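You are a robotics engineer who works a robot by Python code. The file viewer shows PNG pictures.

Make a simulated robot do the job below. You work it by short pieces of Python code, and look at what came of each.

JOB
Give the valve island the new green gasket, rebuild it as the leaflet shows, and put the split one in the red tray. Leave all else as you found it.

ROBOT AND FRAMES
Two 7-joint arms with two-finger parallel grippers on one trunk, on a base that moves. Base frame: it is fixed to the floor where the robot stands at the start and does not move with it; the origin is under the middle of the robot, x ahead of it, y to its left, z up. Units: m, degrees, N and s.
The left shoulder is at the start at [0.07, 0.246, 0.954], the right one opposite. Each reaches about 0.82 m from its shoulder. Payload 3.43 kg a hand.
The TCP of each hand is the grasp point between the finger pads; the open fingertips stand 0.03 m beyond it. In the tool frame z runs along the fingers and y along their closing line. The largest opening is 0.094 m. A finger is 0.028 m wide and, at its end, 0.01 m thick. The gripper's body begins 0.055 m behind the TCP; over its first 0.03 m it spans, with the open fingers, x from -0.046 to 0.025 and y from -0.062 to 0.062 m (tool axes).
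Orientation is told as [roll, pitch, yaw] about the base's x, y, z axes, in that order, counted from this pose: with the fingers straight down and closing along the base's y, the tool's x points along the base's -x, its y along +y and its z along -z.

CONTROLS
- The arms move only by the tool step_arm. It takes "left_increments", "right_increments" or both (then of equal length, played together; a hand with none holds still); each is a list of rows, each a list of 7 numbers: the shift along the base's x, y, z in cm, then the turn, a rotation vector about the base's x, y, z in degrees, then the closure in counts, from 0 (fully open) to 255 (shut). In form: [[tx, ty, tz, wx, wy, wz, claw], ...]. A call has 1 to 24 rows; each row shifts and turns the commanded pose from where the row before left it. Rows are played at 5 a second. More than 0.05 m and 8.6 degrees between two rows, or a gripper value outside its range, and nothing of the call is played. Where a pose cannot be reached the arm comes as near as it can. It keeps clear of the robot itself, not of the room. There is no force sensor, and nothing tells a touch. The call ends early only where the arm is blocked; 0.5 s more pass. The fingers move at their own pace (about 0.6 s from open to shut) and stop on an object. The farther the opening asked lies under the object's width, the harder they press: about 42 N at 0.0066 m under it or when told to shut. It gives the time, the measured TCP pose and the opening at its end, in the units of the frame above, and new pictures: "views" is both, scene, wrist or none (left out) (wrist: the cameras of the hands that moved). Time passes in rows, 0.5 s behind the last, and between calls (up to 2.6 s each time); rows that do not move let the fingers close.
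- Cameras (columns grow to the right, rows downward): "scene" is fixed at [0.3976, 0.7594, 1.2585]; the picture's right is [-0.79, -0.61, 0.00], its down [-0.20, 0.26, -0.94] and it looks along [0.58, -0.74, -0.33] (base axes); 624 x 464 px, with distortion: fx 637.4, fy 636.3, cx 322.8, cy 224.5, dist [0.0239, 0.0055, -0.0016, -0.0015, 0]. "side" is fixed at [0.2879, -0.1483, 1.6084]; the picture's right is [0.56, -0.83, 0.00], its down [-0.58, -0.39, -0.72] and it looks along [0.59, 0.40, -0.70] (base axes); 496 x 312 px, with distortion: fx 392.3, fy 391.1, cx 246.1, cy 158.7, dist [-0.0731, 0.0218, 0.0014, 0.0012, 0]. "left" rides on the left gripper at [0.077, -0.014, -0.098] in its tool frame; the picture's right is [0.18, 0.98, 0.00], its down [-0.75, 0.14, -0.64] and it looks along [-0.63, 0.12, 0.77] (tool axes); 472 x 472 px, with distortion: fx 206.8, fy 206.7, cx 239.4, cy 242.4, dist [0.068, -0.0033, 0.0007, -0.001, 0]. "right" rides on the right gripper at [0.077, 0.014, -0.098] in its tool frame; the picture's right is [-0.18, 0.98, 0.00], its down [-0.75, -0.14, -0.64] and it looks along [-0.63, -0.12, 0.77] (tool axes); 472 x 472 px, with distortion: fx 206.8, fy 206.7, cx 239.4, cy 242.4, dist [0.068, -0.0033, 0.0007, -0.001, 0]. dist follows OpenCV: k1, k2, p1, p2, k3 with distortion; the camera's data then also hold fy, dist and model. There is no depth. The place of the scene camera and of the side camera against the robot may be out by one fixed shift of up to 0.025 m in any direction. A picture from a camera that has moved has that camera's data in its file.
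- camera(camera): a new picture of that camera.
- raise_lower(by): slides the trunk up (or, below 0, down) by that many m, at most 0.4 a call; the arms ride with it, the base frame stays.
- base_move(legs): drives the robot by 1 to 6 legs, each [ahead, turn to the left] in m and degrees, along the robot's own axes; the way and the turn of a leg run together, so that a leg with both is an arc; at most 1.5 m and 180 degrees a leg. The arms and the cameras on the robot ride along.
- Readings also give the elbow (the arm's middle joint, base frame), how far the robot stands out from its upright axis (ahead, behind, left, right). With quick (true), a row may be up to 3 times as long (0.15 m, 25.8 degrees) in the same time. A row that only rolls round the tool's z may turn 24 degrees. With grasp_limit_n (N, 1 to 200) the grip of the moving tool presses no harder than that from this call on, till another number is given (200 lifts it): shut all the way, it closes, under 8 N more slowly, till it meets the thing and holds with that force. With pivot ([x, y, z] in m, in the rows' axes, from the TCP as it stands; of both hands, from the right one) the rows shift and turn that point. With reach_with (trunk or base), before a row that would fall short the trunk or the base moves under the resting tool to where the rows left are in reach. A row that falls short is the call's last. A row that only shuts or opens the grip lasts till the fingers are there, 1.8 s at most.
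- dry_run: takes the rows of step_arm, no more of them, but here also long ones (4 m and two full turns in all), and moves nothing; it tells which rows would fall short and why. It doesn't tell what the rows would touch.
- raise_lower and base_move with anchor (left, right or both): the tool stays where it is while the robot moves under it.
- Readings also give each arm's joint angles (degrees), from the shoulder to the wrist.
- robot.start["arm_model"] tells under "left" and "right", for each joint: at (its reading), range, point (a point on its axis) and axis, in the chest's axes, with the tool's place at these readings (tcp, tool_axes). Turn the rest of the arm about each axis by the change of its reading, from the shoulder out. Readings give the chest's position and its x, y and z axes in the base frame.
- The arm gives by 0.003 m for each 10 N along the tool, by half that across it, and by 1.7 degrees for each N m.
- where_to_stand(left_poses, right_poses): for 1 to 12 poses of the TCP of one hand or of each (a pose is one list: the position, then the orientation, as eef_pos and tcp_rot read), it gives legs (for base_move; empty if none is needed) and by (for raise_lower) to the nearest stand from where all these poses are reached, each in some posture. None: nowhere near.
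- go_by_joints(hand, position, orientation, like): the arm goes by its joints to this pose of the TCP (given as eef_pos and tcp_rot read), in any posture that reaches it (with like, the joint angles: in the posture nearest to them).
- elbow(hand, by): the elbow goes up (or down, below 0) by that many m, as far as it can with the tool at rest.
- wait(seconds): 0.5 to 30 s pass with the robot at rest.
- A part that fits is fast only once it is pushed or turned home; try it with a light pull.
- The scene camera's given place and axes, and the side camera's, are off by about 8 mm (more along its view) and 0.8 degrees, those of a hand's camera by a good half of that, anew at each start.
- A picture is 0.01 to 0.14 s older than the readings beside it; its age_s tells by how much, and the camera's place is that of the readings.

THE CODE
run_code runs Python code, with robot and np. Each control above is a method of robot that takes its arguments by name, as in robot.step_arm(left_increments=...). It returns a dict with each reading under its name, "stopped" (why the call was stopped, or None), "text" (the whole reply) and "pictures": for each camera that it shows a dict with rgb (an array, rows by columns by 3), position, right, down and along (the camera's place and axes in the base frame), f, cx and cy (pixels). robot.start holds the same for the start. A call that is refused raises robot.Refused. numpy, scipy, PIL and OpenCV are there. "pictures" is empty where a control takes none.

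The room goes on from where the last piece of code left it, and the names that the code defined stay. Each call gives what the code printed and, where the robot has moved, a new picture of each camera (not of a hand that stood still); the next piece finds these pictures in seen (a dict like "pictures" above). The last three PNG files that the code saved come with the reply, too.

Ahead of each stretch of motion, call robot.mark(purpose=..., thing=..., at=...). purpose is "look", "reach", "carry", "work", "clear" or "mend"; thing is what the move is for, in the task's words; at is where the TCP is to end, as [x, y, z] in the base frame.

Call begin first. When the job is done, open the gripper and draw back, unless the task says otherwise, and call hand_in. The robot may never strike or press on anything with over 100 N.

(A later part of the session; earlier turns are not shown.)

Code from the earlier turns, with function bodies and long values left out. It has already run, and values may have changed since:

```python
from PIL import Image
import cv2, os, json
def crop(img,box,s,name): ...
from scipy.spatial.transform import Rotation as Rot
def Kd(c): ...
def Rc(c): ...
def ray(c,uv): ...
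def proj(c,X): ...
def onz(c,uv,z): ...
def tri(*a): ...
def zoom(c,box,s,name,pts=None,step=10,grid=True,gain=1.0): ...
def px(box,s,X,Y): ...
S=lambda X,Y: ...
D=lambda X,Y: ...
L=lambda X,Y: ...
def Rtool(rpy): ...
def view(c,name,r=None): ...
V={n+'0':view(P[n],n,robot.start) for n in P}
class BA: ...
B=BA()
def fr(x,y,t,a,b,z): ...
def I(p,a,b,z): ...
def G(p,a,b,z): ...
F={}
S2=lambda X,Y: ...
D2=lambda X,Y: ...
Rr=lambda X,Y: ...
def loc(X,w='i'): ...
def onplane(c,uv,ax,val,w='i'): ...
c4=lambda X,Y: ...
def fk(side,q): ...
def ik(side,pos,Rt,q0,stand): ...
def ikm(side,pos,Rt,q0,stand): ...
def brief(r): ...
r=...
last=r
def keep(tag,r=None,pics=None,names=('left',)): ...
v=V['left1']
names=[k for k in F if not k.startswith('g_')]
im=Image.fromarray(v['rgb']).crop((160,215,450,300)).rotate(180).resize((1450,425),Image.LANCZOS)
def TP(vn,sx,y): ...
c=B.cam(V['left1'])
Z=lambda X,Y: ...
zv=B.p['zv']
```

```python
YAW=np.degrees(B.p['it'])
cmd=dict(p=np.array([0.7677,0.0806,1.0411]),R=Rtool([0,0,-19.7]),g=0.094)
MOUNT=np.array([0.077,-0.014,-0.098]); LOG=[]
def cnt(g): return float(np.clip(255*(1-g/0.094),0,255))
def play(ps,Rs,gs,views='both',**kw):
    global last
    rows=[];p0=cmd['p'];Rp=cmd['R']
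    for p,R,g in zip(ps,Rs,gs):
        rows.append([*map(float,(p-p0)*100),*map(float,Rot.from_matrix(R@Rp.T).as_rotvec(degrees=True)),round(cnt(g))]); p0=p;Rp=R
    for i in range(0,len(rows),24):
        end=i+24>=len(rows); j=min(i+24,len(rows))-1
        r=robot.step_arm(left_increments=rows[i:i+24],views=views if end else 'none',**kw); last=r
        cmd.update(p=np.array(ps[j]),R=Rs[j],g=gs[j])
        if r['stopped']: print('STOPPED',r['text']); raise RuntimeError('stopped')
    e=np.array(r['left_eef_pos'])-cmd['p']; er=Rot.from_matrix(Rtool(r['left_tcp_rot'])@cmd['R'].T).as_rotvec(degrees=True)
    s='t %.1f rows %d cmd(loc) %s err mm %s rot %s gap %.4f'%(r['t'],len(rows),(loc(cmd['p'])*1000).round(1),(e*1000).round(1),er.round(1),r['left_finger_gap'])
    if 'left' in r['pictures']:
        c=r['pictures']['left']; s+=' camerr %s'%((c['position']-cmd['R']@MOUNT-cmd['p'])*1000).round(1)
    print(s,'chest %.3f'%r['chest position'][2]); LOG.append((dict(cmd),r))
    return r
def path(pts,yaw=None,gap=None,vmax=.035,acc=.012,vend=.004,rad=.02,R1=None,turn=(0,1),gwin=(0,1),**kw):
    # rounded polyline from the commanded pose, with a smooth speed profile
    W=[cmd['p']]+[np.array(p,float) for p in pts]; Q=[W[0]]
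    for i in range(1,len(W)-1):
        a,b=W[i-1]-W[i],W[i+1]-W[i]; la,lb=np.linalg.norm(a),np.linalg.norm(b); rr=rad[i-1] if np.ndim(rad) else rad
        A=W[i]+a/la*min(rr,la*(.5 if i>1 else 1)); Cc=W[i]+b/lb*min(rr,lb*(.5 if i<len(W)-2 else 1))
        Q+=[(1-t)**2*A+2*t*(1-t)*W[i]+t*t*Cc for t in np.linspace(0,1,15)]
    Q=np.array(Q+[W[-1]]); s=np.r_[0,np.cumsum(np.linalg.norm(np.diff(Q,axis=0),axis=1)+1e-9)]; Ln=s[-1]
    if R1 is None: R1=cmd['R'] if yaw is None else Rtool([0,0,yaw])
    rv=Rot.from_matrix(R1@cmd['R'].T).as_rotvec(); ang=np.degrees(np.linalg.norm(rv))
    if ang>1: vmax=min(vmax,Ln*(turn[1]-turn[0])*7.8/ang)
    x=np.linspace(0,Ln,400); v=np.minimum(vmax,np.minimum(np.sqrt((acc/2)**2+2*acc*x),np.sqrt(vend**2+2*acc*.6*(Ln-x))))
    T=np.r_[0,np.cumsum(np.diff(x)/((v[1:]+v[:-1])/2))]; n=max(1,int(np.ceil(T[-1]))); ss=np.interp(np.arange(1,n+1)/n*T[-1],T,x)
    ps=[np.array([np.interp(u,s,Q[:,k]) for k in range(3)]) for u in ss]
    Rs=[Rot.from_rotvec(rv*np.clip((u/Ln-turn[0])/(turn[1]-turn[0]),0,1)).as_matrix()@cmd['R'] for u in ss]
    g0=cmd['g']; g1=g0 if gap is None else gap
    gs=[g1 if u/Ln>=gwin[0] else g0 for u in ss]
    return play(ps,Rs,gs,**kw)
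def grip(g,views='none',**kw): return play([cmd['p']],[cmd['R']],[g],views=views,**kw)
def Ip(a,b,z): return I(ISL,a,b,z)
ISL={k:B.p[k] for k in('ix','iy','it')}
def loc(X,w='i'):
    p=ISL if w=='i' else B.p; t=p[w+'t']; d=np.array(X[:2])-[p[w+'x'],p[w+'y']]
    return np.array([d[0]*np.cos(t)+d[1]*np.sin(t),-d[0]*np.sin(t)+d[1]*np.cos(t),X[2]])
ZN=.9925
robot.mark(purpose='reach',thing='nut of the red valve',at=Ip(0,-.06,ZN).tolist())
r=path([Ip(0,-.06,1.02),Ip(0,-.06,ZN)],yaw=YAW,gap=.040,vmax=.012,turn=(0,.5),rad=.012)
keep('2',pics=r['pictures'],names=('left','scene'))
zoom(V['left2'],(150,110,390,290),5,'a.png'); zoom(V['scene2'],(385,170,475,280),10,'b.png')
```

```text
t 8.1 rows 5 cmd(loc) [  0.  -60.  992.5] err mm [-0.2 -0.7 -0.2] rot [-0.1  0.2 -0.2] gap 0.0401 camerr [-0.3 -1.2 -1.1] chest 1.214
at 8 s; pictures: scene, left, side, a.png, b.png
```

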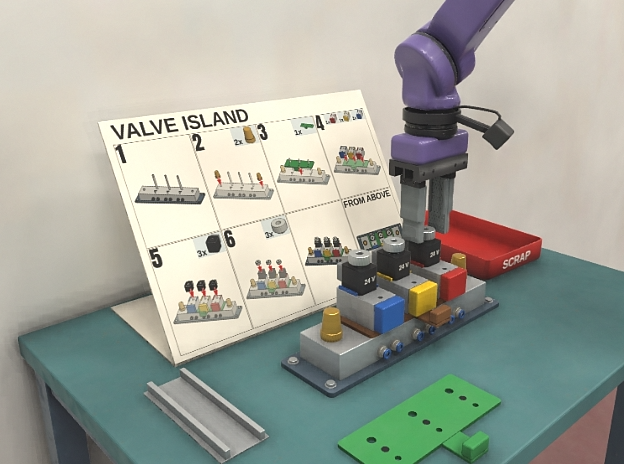

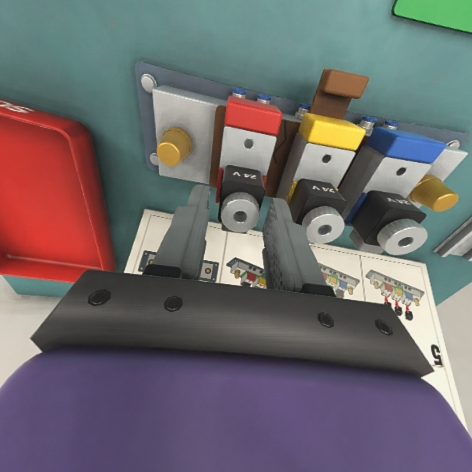

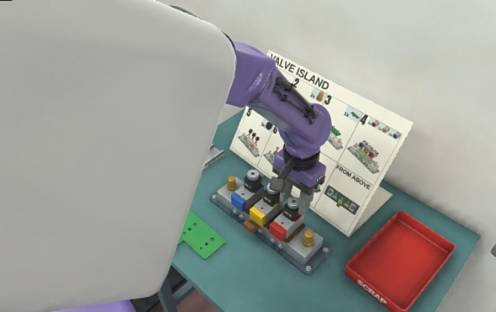

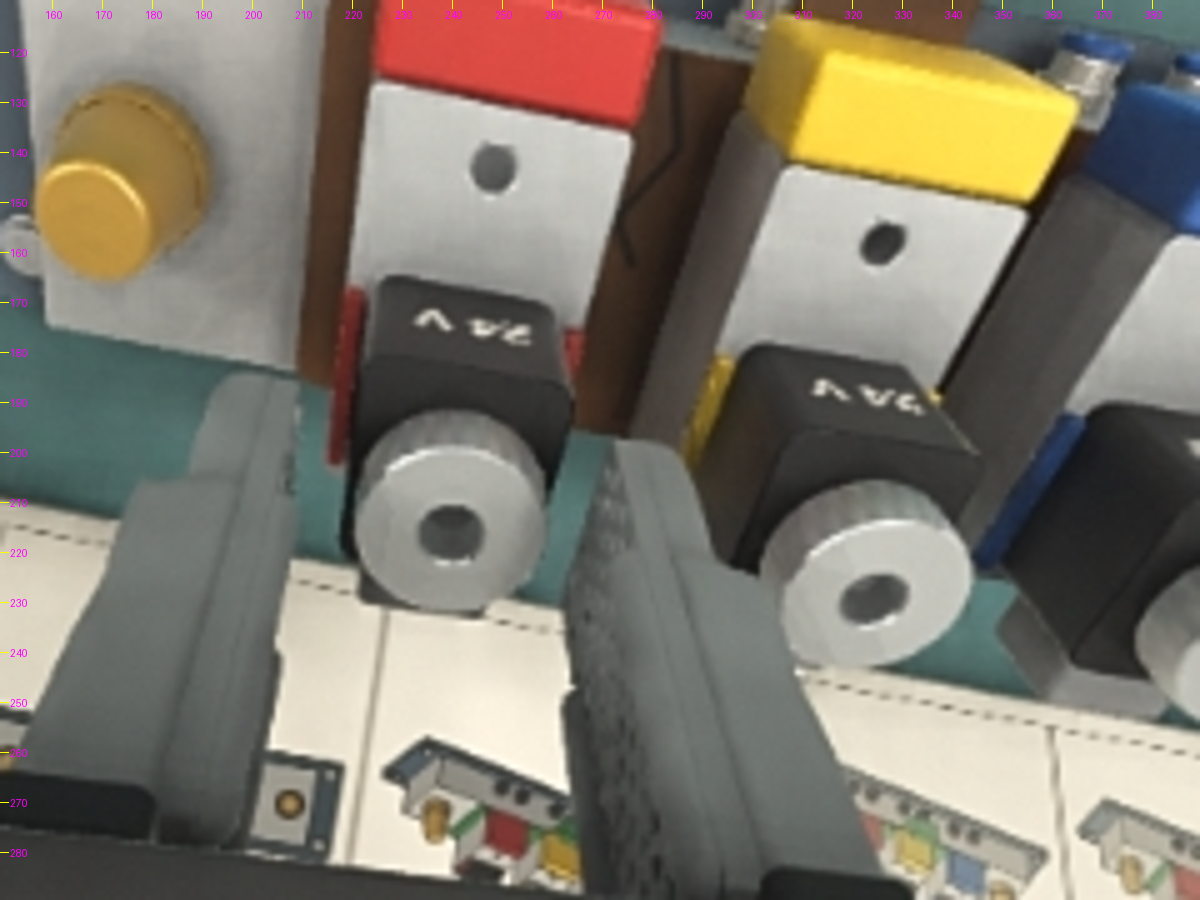

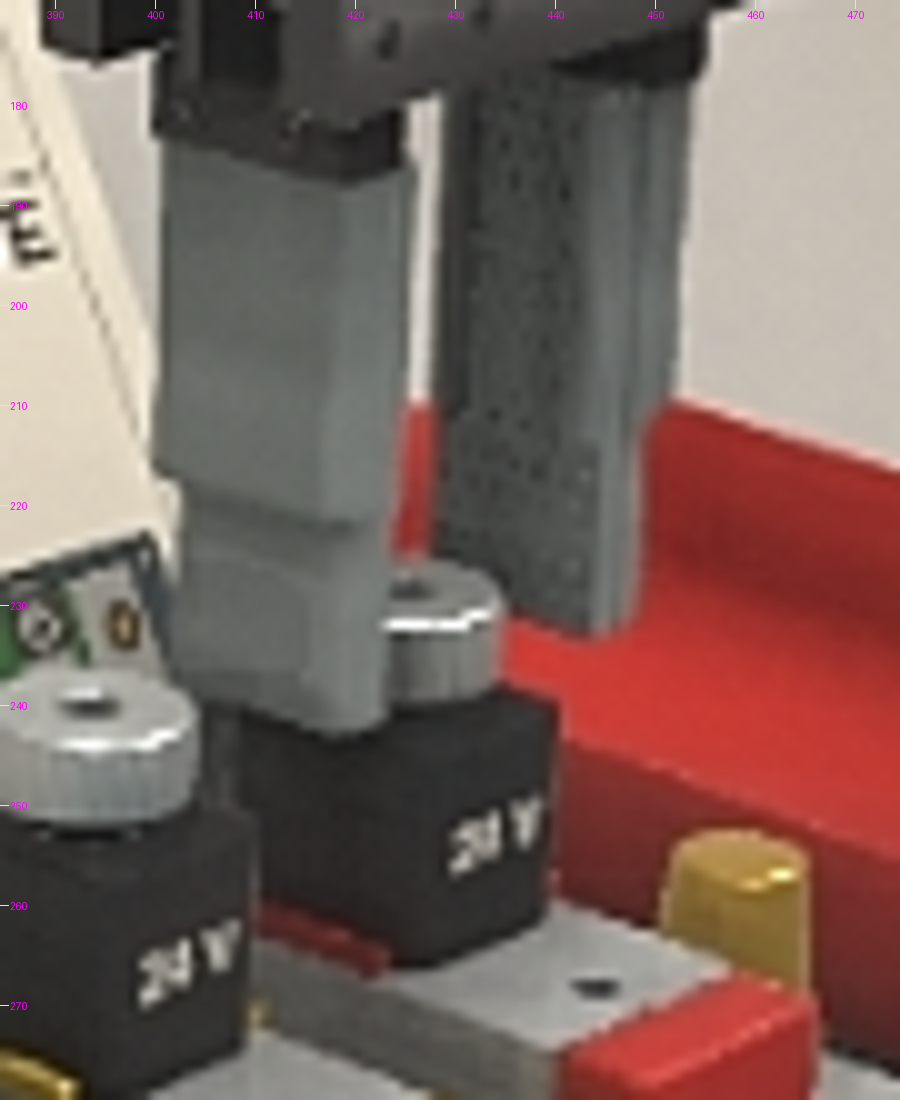

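```python
Z=lambda X,Y:px((150,110),5,X,Y)
for k,q in dict(nutR=(451,535),nutY=(874,602),hR=(493,168),hY=(883,243),mR=(95,221)).items(): B.add('left2',F[k],Z(*q),.4,k)
v=V['left2']; c=B.cam(v)
for k,q in dict(nutB=(405.5,240.5),hB=(401.5,171.5),sFR=(148.5,81)).items(): print(k,proj(c,F[k](B.p)))
g=.0401/2
for (x,y),q in {(1,g):(616,438),(-1,g):(566,590),(1,-g):(298,379)}.items(): B.add('left2',TP('left2',x,y),Z(*q),1.2,'tip')
B.solve(); B.show(['ix','iy','it','znut','zv','left_p0','left_p1','left_p2'])
def toolcam():
    c=B.cam(V['left1']); v=V['left1']
    vs=[V[k] for k in V if k.startswith('left')]
    pos=np.mean([w['tR'].T@(B.cam(w)['position']-w['tp']) for w in vs],0); R=np.mean([Rc(B.cam(w))@w['tR'] for w in vs],0)
    t=dict(c); t['position']=pos; t['right'],t['down'],t['along']=R; return t
TC=toolcam(); print(TC['position'])
zt_=cmd['p'][2]-B.p['znut']
print('nut in tool',onz(TC,Z(451,535),zt_),'tips',[onz(TC,Z(*q),.03) for q in[(616,438),(566,590),(298,379)]])
print('nut loc',loc(F['nutR'](B.p)))
```

```text
nutB [[406.2469 242.5784]]
hB [[401.6508 171.5855]]
sFR [[146.1271  81.7992]]
rms 0.5686045632405088 bad [('left0', 'tip', array([ 0.2, -2.8]))]
ix=0.7905(0.4), iy=0.1355(0.3), it=-0.1617(2.0), znut=0.9709(0.7), zv=0.9261(0.7), left_p0=0.0009(0.3), left_p1=0.0019(0.5), left_p2=0.0035(0.7)
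[ 0.0733 -0.0129 -0.0959]
nut in tool [-0.0009  0.0013  0.0216] tips [array([0.0129, 0.0211, 0.03  ]), array([-0.0125,  0.021 ,  0.03  ]), array([ 0.0133, -0.0214,  0.03  ])]
nut loc [ 0.0001 -0.06    0.9709]
at 8 s; pictures: none, as the robot has not moved
```

```python
cmd['p']=cmd['p']+np.array([-.0002,-.001,-.0006])
T0=Ip(0,-.06,ZN)
r=play([T0,T0],[cmd['R']]*2,[.040,.040],views='none')
r=grip(0.0,grasp_limit_n=30)
robot.mark(purpose='work',thing='nut of the red valve',at=Ip(0,-.06,ZN+.004).tolist())
r=play([T0+[0,0,.002],T0+[0,0,.004]],[cmd['R']]*2,[0,0])
keep('3',pics=r['pictures'],names=('left','scene'))
zoom(V['left3'],(150,110,390,290),5,'a.png'); zoom(V['scene3'],(385,170,475,280),10,'b.png')
```

```text
t 8.6 rows 2 cmd(loc) [  0.  -60.  992.5] err mm [-0.6  0.7  0.3] rot [-0.1  0.2 -0.2] gap 0.0401 chest 1.214
t 10.0 rows 1 cmd(loc) [  0.  -60.  992.5] err mm [-0.1 -0.1  2.3] rot [-0.1  0.2 -0.2] gap 0.0249 chest 1.214
t 10.7 rows 2 cmd(loc) [  0.  -60.  996.5] err mm [-0.1 -0.1 -1.7] rot [-0.   0.3 -0.2] gap 0.0249 camerr [ 1.1  1.3 -4.1] chest 1.214
at 11 s; pictures: scene, left, side, a.png, b.png
```

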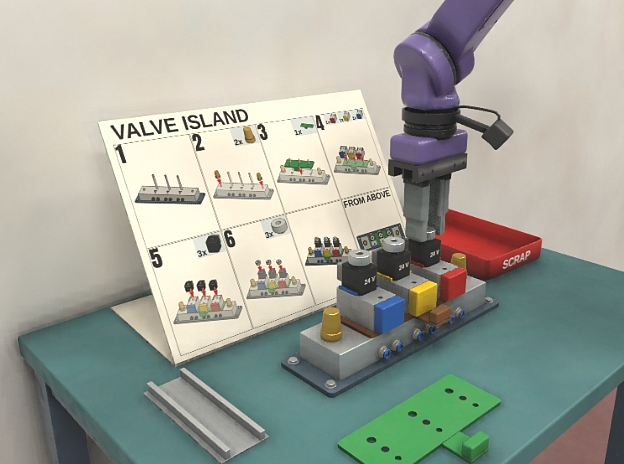

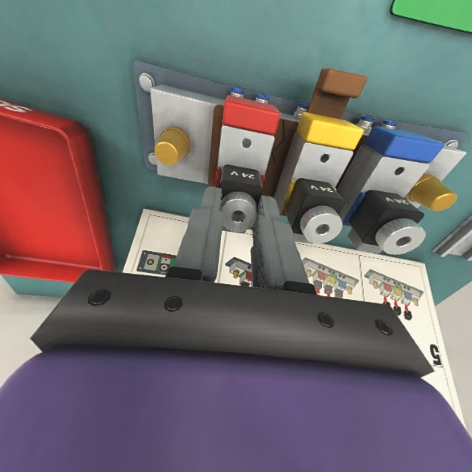

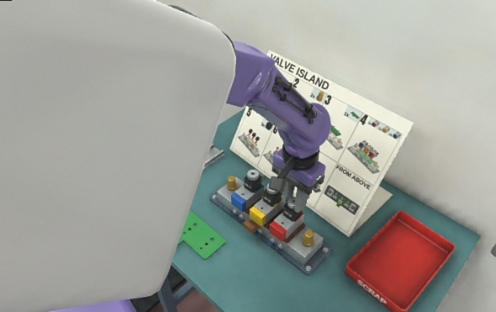

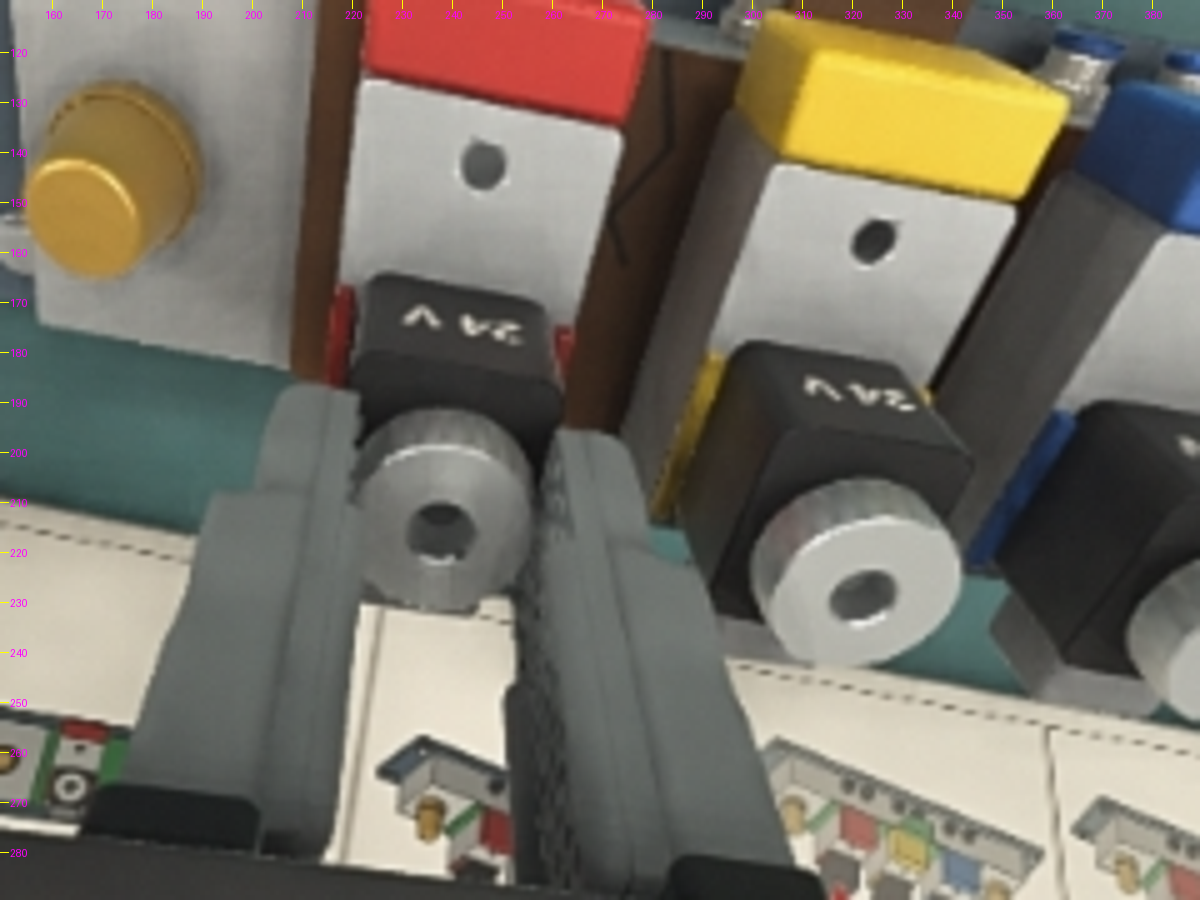

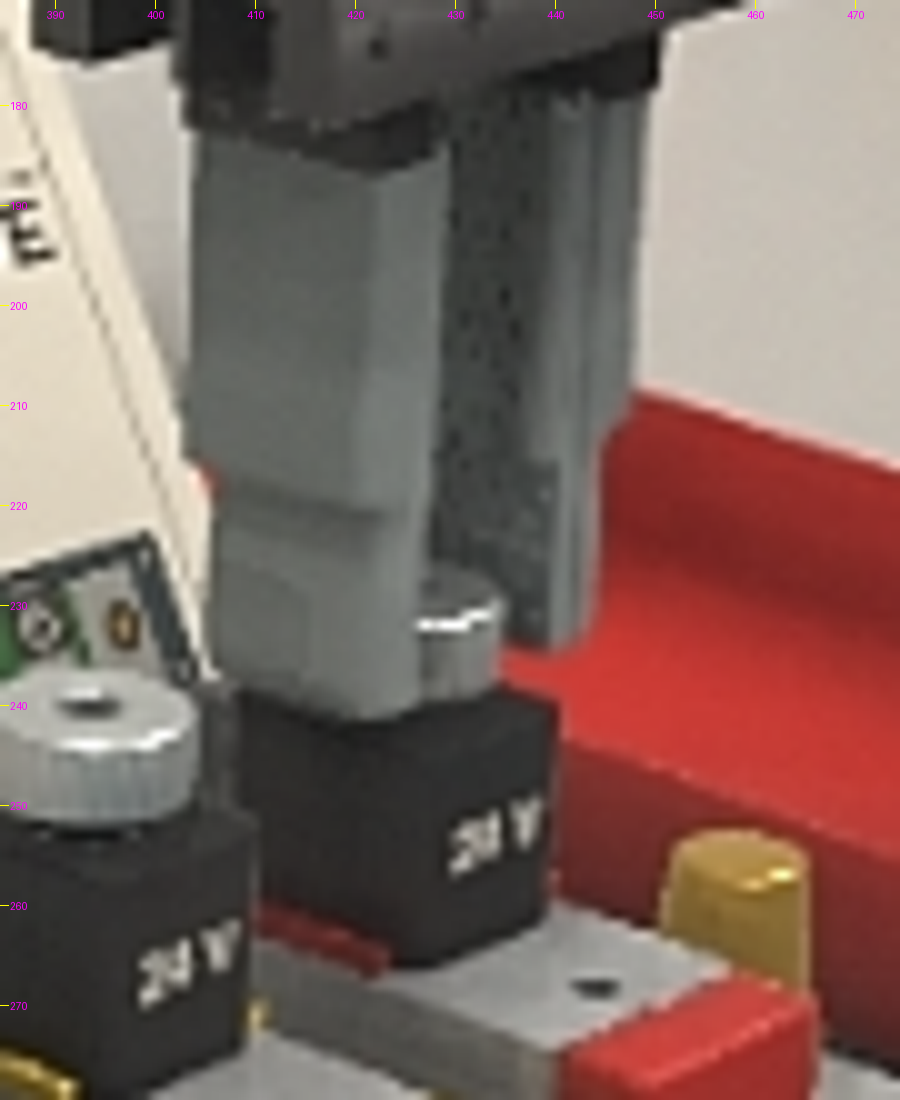

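```python
r=play([T0+[0,0,.006],T0+[0,0,.008]],[cmd['R']]*2,[0,0])
keep('4',pics=r['pictures'],names=('left','scene'))
zoom(V['left4'],(150,110,390,290),5,'a.png'); zoom(V['scene4'],(385,170,475,280),10,'b.png')
```

```text
t 11.4 rows 2 cmd(loc) [   0.   -60.  1000.5] err mm [ 0.1 -0.1 -5.7] rot [-0.   0.5 -0.1] gap 0.0249 camerr [ 0.8  1.3 -7.9] chest 1.213
at 11 s; pictures: scene, side, a.png, b.png
```

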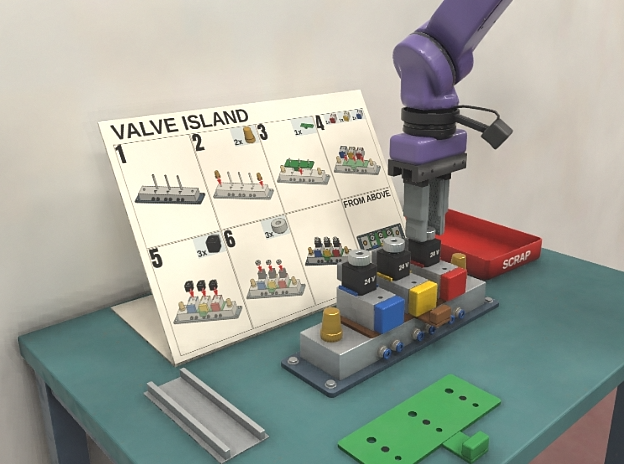

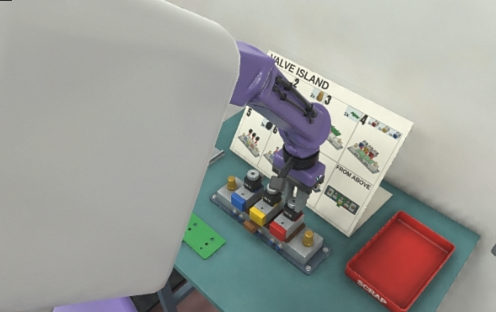

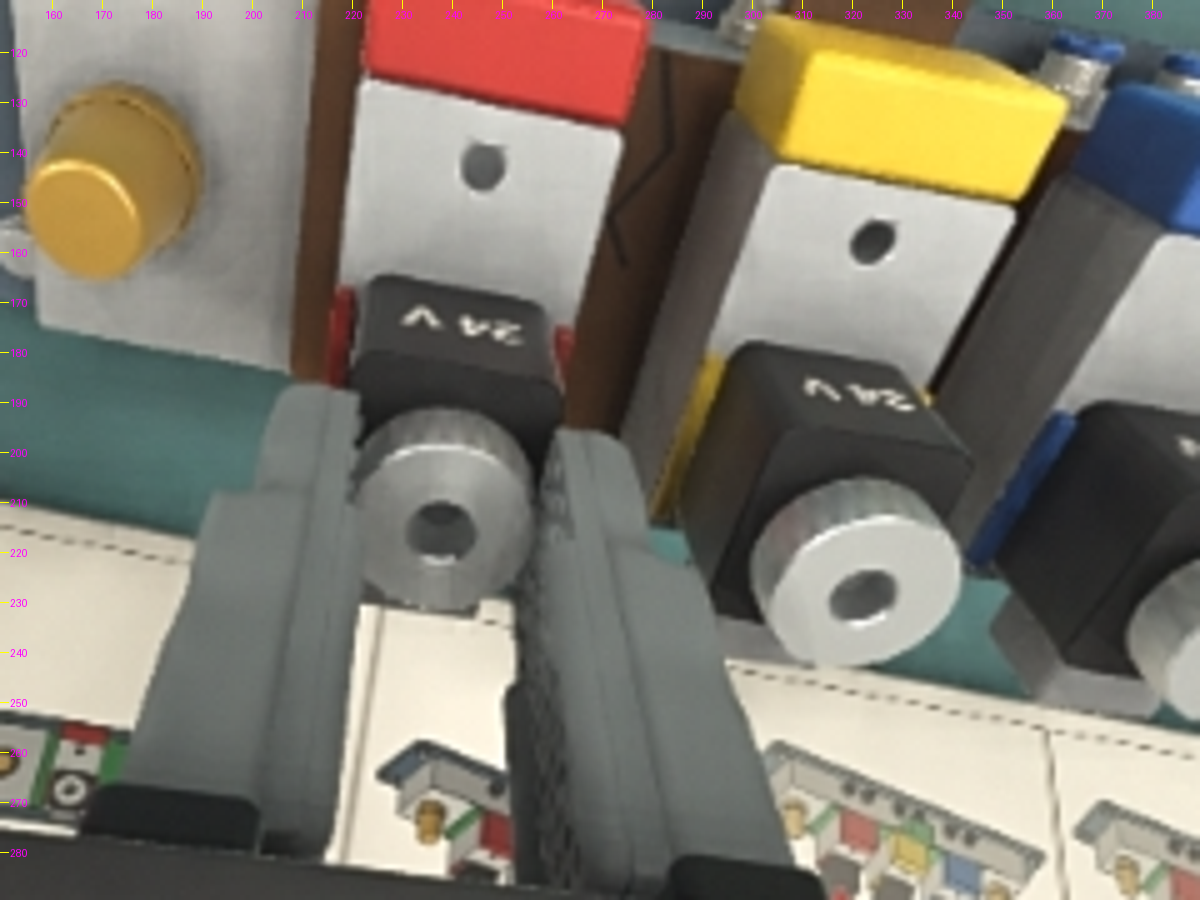

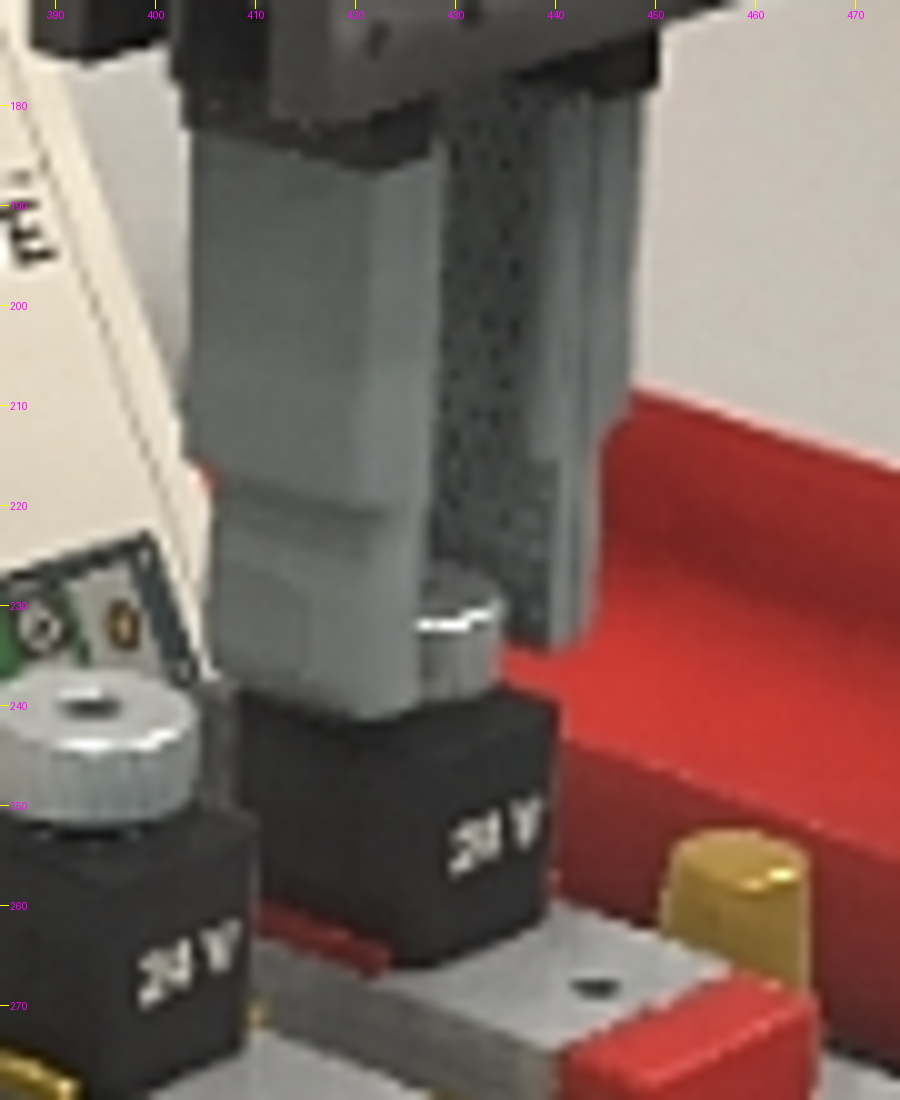

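```python
def roll(total,step=22,views='both',g=None,**kw):
    n=int(np.ceil(abs(total)/step)); R=cmd['R']; g=cmd['g'] if g is None else g
    return play([cmd['p']]*n,[Rot.from_euler('z',total*(i+1)/n,degrees=True).as_matrix()@R for i in range(n)],[g]*n,views=views,**kw)
r=play([T0+[0,0,.002]],[cmd['R']],[0],views='none')
r=roll(45,step=12)
keep('5',pics=r['pictures'],names=('left','scene')); brief(r)
zoom(V['left5'],(150,110,390,290),5,'a.png'); zoom(V['scene5'],(385,170,475,280),10,'b.png')
```

```text
t 11.9 rows 1 cmd(loc) [  0.  -60.  994.5] err mm [-0.  -0.1  0.3] rot [-0.   0.4 -0. ] gap 0.0249 chest 1.214
t 13.2 rows 4 cmd(loc) [  0.  -60.  994.5] err mm [-0.2 -0.   0.5] rot [-0.1  0.  -0. ] gap 0.0249 camerr [-0.3 -0.1 -2.9] chest 1.214
t 13.2 stopped None L [0.7805, 0.0764, 0.995] [-0.1, 0.1, 35.7] gap 0.0249 q [138.5, -6.1, -13.2, 98.9, 32.8, -49.8, 47.6] chest [0.1907, -0.0321, 1.2142]
at 13 s; pictures: scene, left, side, a.png, b.png
```

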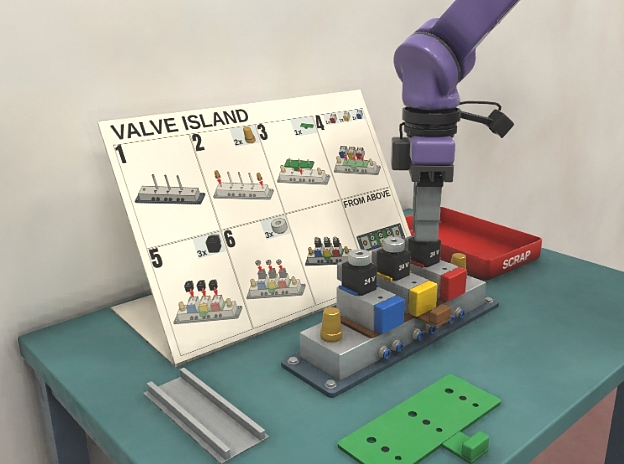

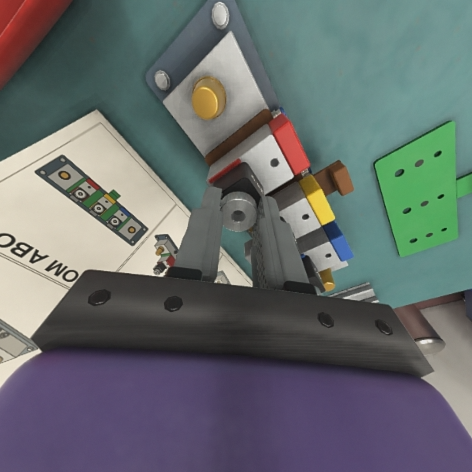

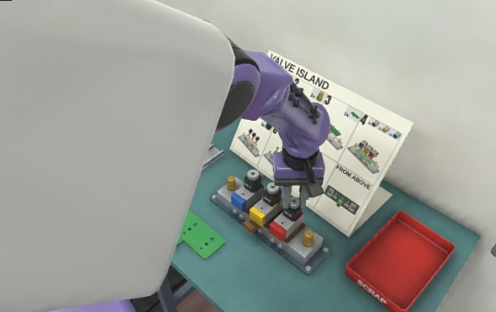

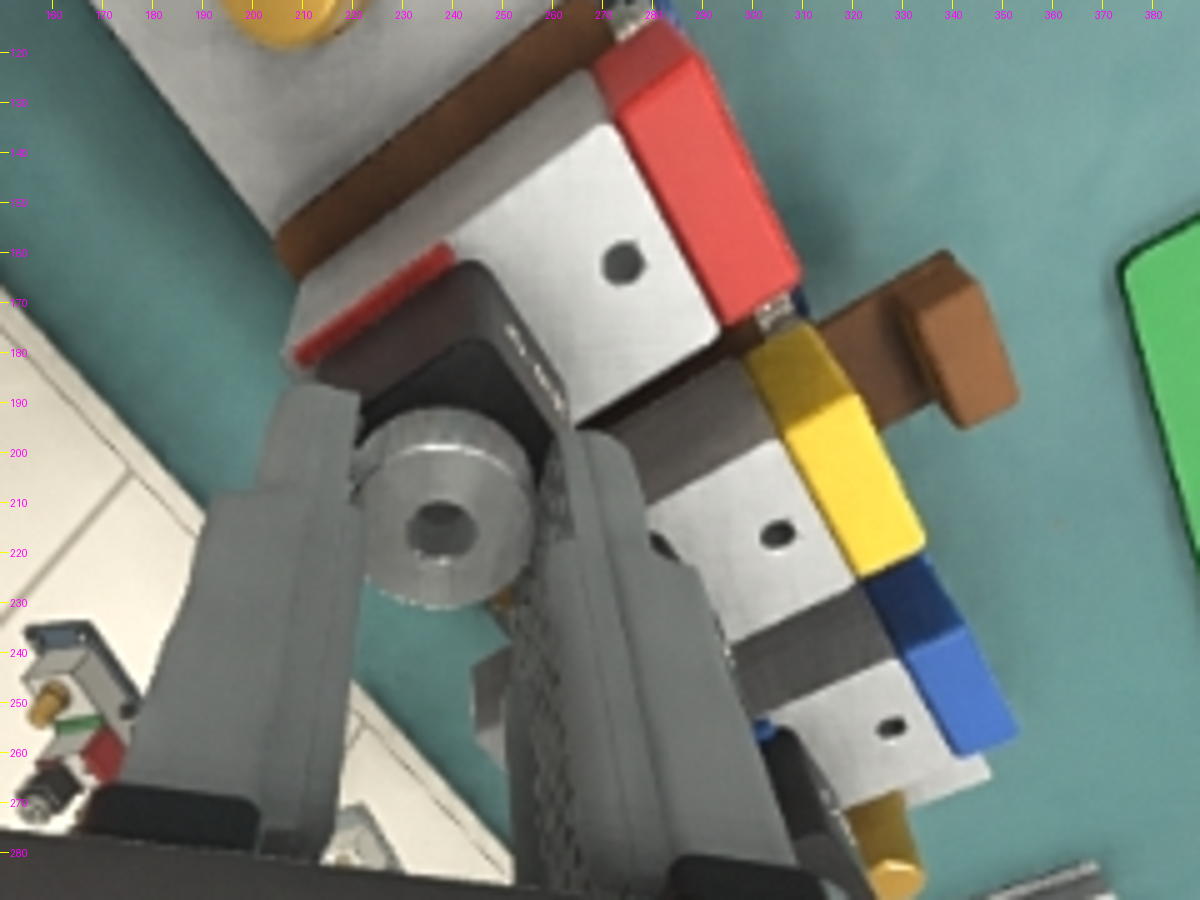

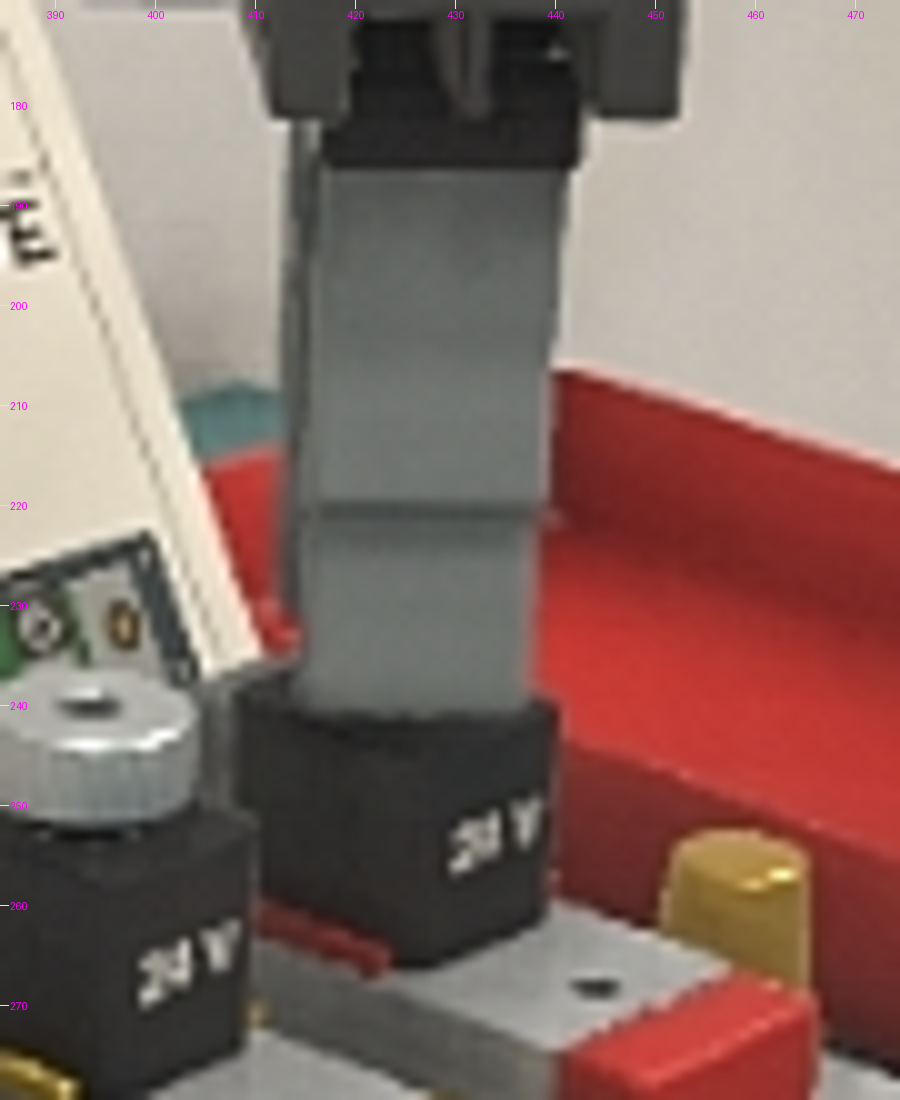

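```python
r=play([T0+[0,0,.0035]],[Rot.from_euler('z',8,degrees=True).as_matrix()@cmd['R']],[0],views='none')
r=roll(97,step=20)
keep('6',pics=r['pictures'],names=('left','scene')); brief(r)
zoom(V['left6'],(150,110,390,290),5,'a.png'); zoom(V['scene6'],(385,170,475,280),10,'b.png')
```

```text
t 13.9 rows 1 cmd(loc) [  0. -60. 996.] err mm [-0.2 -0.  -0.9] rot [-0.1  0.1 -0. ] gap 0.0249 chest 1.214
t 15.5 rows 5 cmd(loc) [  0. -60. 996.] err mm [ 0.4  0.5 -1.4] rot [-0.   0.3 -0.2] gap 0.0249 camerr [ 0.2  2.  -3. ] chest 1.214
t 15.5 stopped None L [0.7811, 0.0769, 0.9946] [0.2, -0.2, 140.5] gap 0.0249 q [136.2, -13.7, -19.5, 98.7, 47.4, -54.0, 144.7] chest [0.1907, -0.0318, 1.2145]
at 16 s; pictures: scene, left, side, a.png, b.png
```

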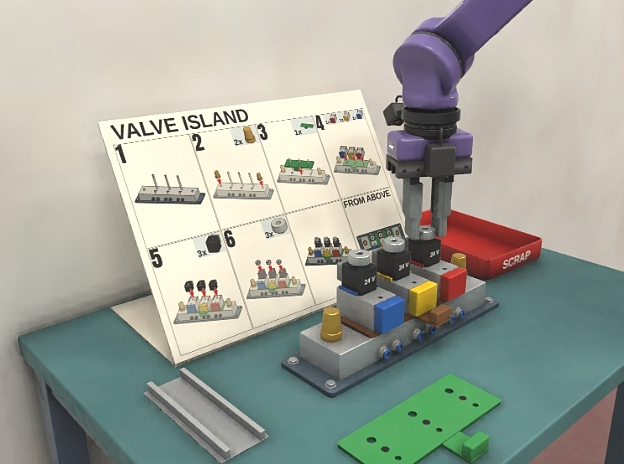

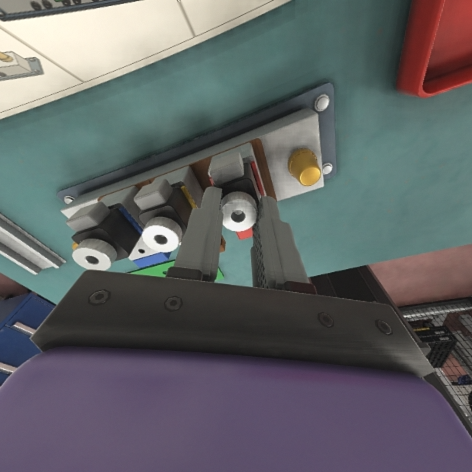

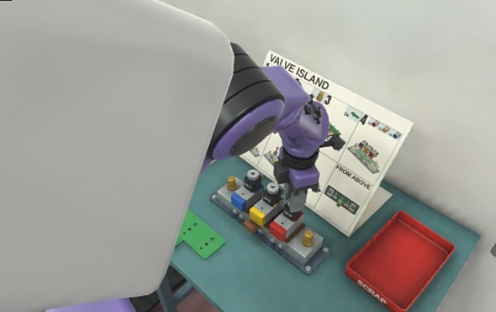

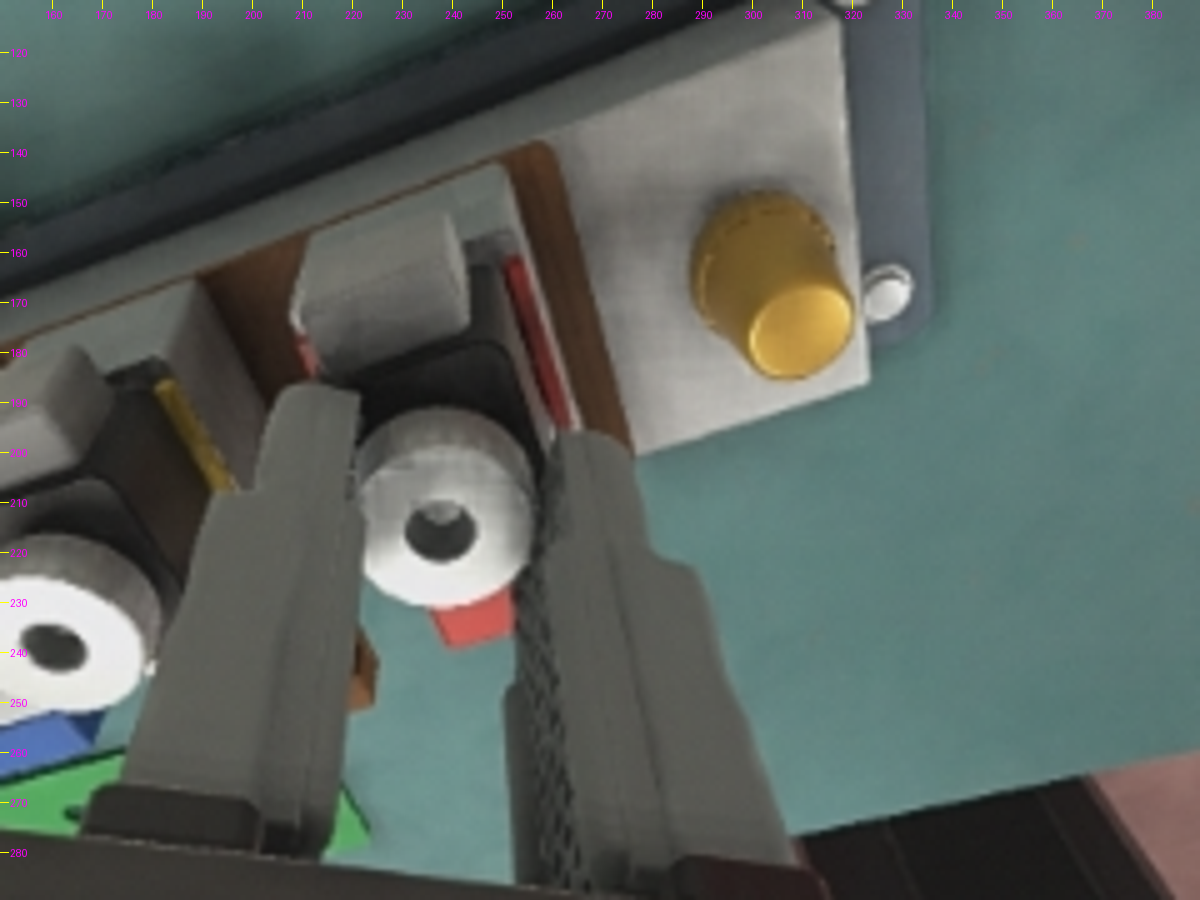

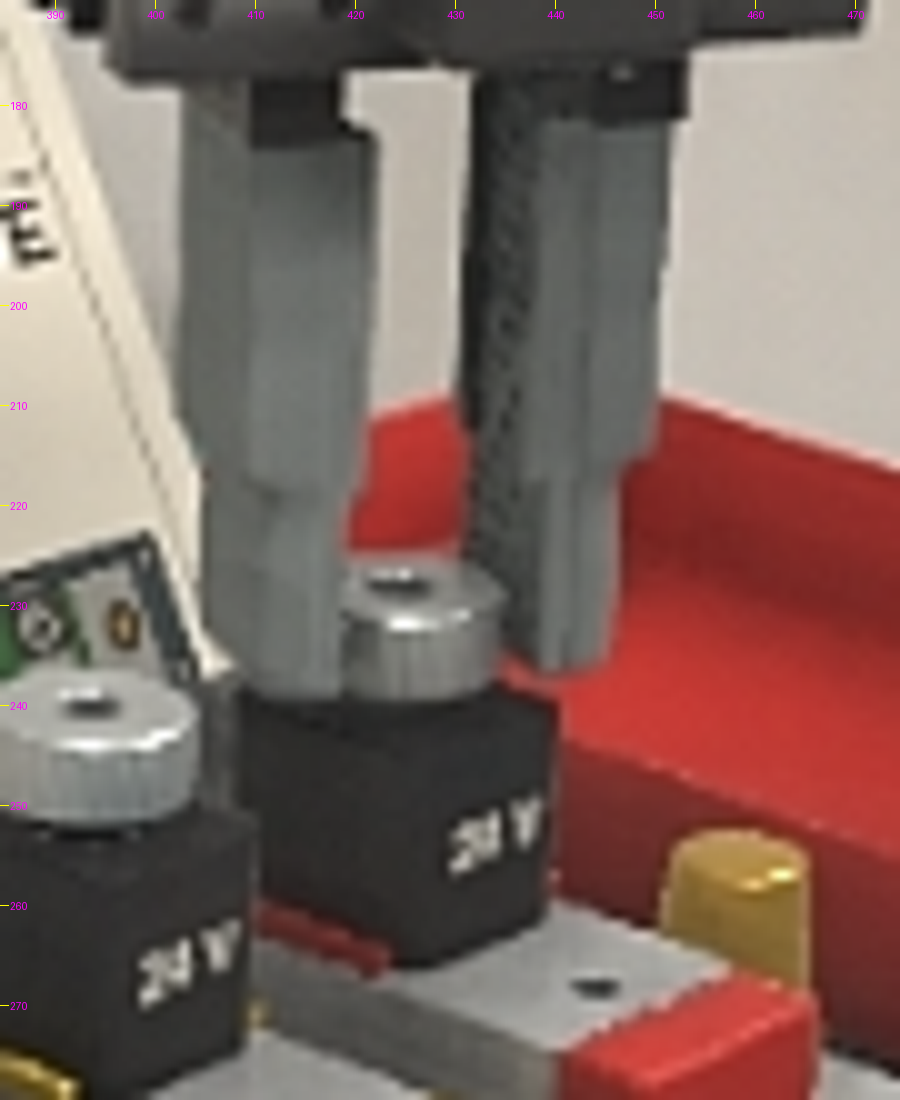

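```python
def darkc(img,u,v,rx=5,ry=2.5):
    g=cv2.GaussianBlur(img.astype(np.float32).mean(2),(0,0),.4)
    up=cv2.resize(g[int(v)-8:int(v)+9,int(u)-10:int(u)+11],None,fx=8,fy=8,interpolation=cv2.INTER_CUBIC)
    yy,xx=np.mgrid[:up.shape[0],:up.shape[1]]; X=(xx+.5)/8-.5+int(u)-10; Y=(yy+.5)/8-.5+int(v)-8
    m=((X-u)/rx)**2+((Y-v)/ry)**2<1; th=(up[m].min()+np.percentile(up[m],80))/2
    w=np.clip(th-up,0,None)*m; return np.array([(w*X).sum(),(w*Y).sum()])/w.sum()
for k in('scene0','scene1','scene6'): print(k,darkc(V[k]['rgb'],424.6,228),darkc(V[k]['rgb'],393.3,240))
a=np.hstack([cv2.resize(V[k]['rgb'][218:250,408:442],None,fx=20,fy=20,interpolation=cv2.INTER_CUBIC) for k in('scene1','scene6')]); Image.fromarray(a).save('a.png')
a=np.hstack([cv2.resize(V[k]['rgb'][186:238,212:264],None,fx=9,fy=9,interpolation=cv2.INTER_CUBIC) for k in('left3','left5','left6')]); Image.fromarray(a).save('b.png')
```

```text
scene0 [425.2994 228.8402] [393.8614 240.3527]
scene1 [425.1546 228.7774] [393.8616 240.3644]
scene6 [424.7544 228.3112] [393.8267 240.3735]
at 16 s; pictures: a.png, b.png
```

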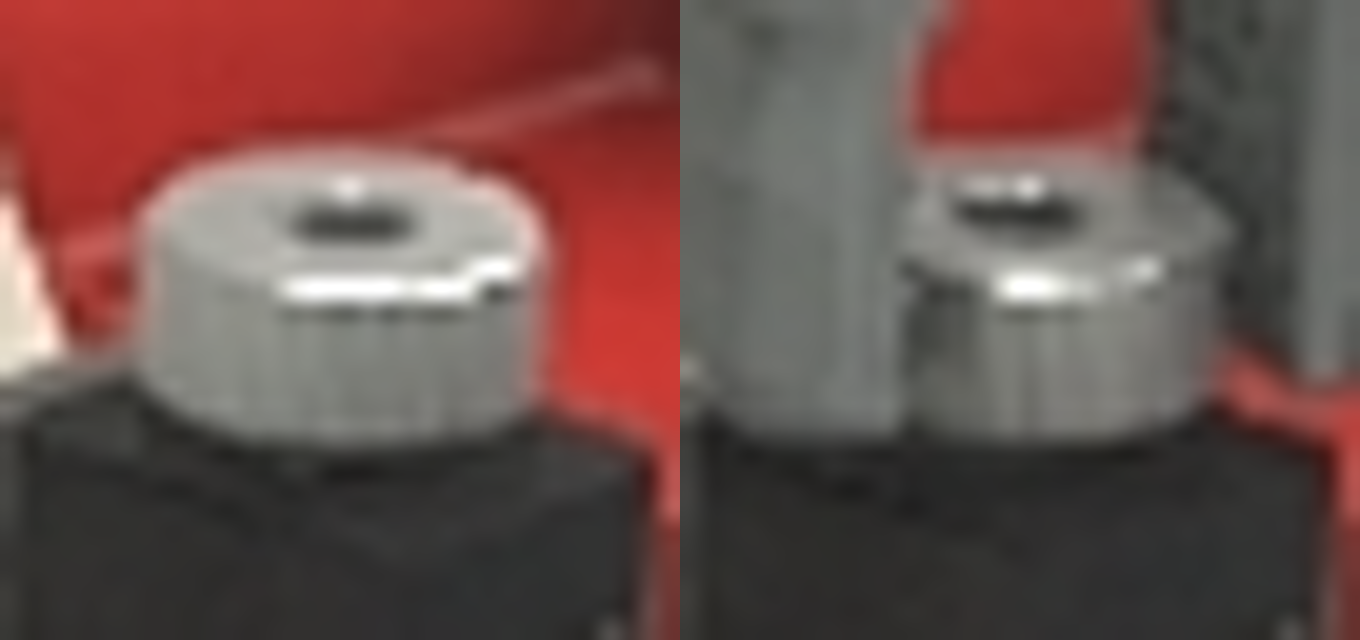

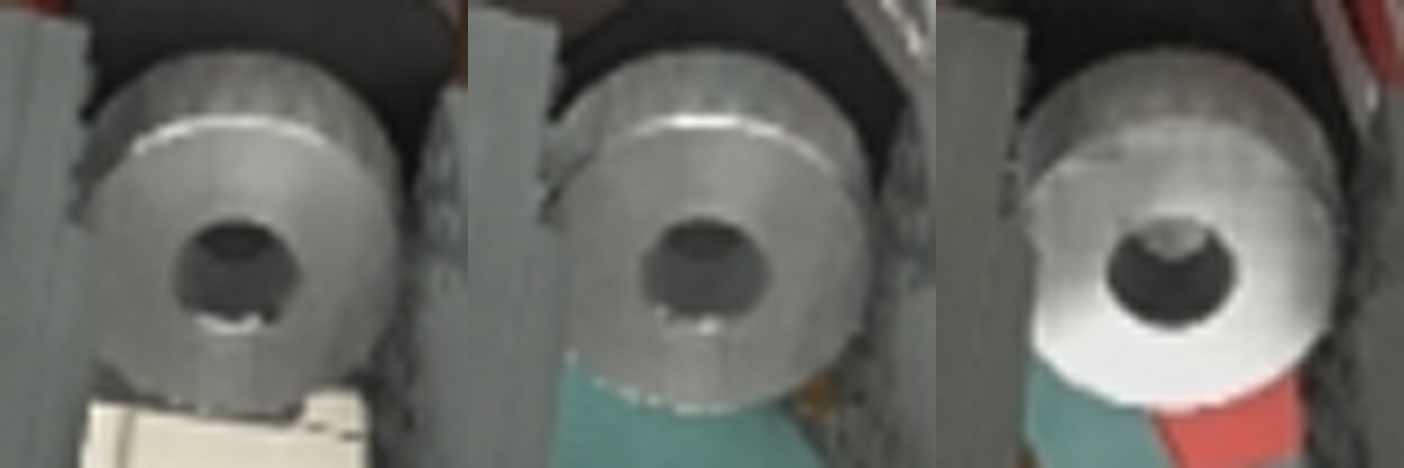

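```python
def edge_v(img,u,v0,v1):
    g=img[v0:v1+1,u].astype(float).mean(1); hi,lo=g[:2].mean(),g[-2:].mean(); 
    return v0-.5+((g-lo)/(hi-lo)).sum()
for k in('scene0','scene1','scene2','scene3','scene4','scene6'):
    print(k,np.round([edge_v(V[k]['rgb'],u,236,243) for u in range(424,433)],2))
for k in('scene1','scene3','scene4','scene6'):
    print(k,V[k]['rgb'][222:243,427].astype(float).mean(1).round(0))
ims=[]
for k in('scene0','scene1','scene2','scene3','scene4','scene5','scene6'): ims.append(V[k]['rgb'].astype(float))
av=np.mean(ims,0).astype(np.uint8)
zoom(av,(215,210,345,305),11,'a.png',grid=False)
zoom(av,(110,115,300,220),8,'b.png',grid=False)
```

```text
scene0 [239.59 239.58 239.46 239.5  239.31 239.33 238.82 239.02 238.88]
scene1 [239.61 239.59 239.46 239.54 239.36 239.36 238.94 239.02 238.93]
scene2 [239.72 239.25 239.61 239.61 239.41 239.33 238.99 238.98 238.84]
scene3 [241.02 240.6  240.22 240.33 240.02 239.5  238.96 238.9  238.8 ]
scene4 [241.01 240.57 240.2  240.52 240.1  239.53 238.97 239.   238.85]
scene6 [239.42 239.35 239.3  239.29 239.2  239.1  238.91 238.65 238.61]
scene1 [ 78.  74.  82. 122. 173. 179. 116.  81. 161. 184. 255. 109. 123. 125. 123. 123. 119. 122.  66.  39.  47.]
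scene3 [103.  92.  91.  94. 103. 108.  83.  89. 101. 106. 247.  79.  85.  87.  82.  79.  97.  94.  54.  36.  45.]
scene4 [ 94.  93.  93.  95.  99. 100.  78.  81.  97. 104. 247.  79.  87.  85.  80.  79.  97.  96.  55.  36.  45.]
scene6 [ 77.  75.  83. 125. 141. 132.  77.  91. 141. 166. 202. 120. 125. 124. 123. 121. 123. 108.  46.  38.  41.]
at 16 s; pictures: a.png, b.png
```

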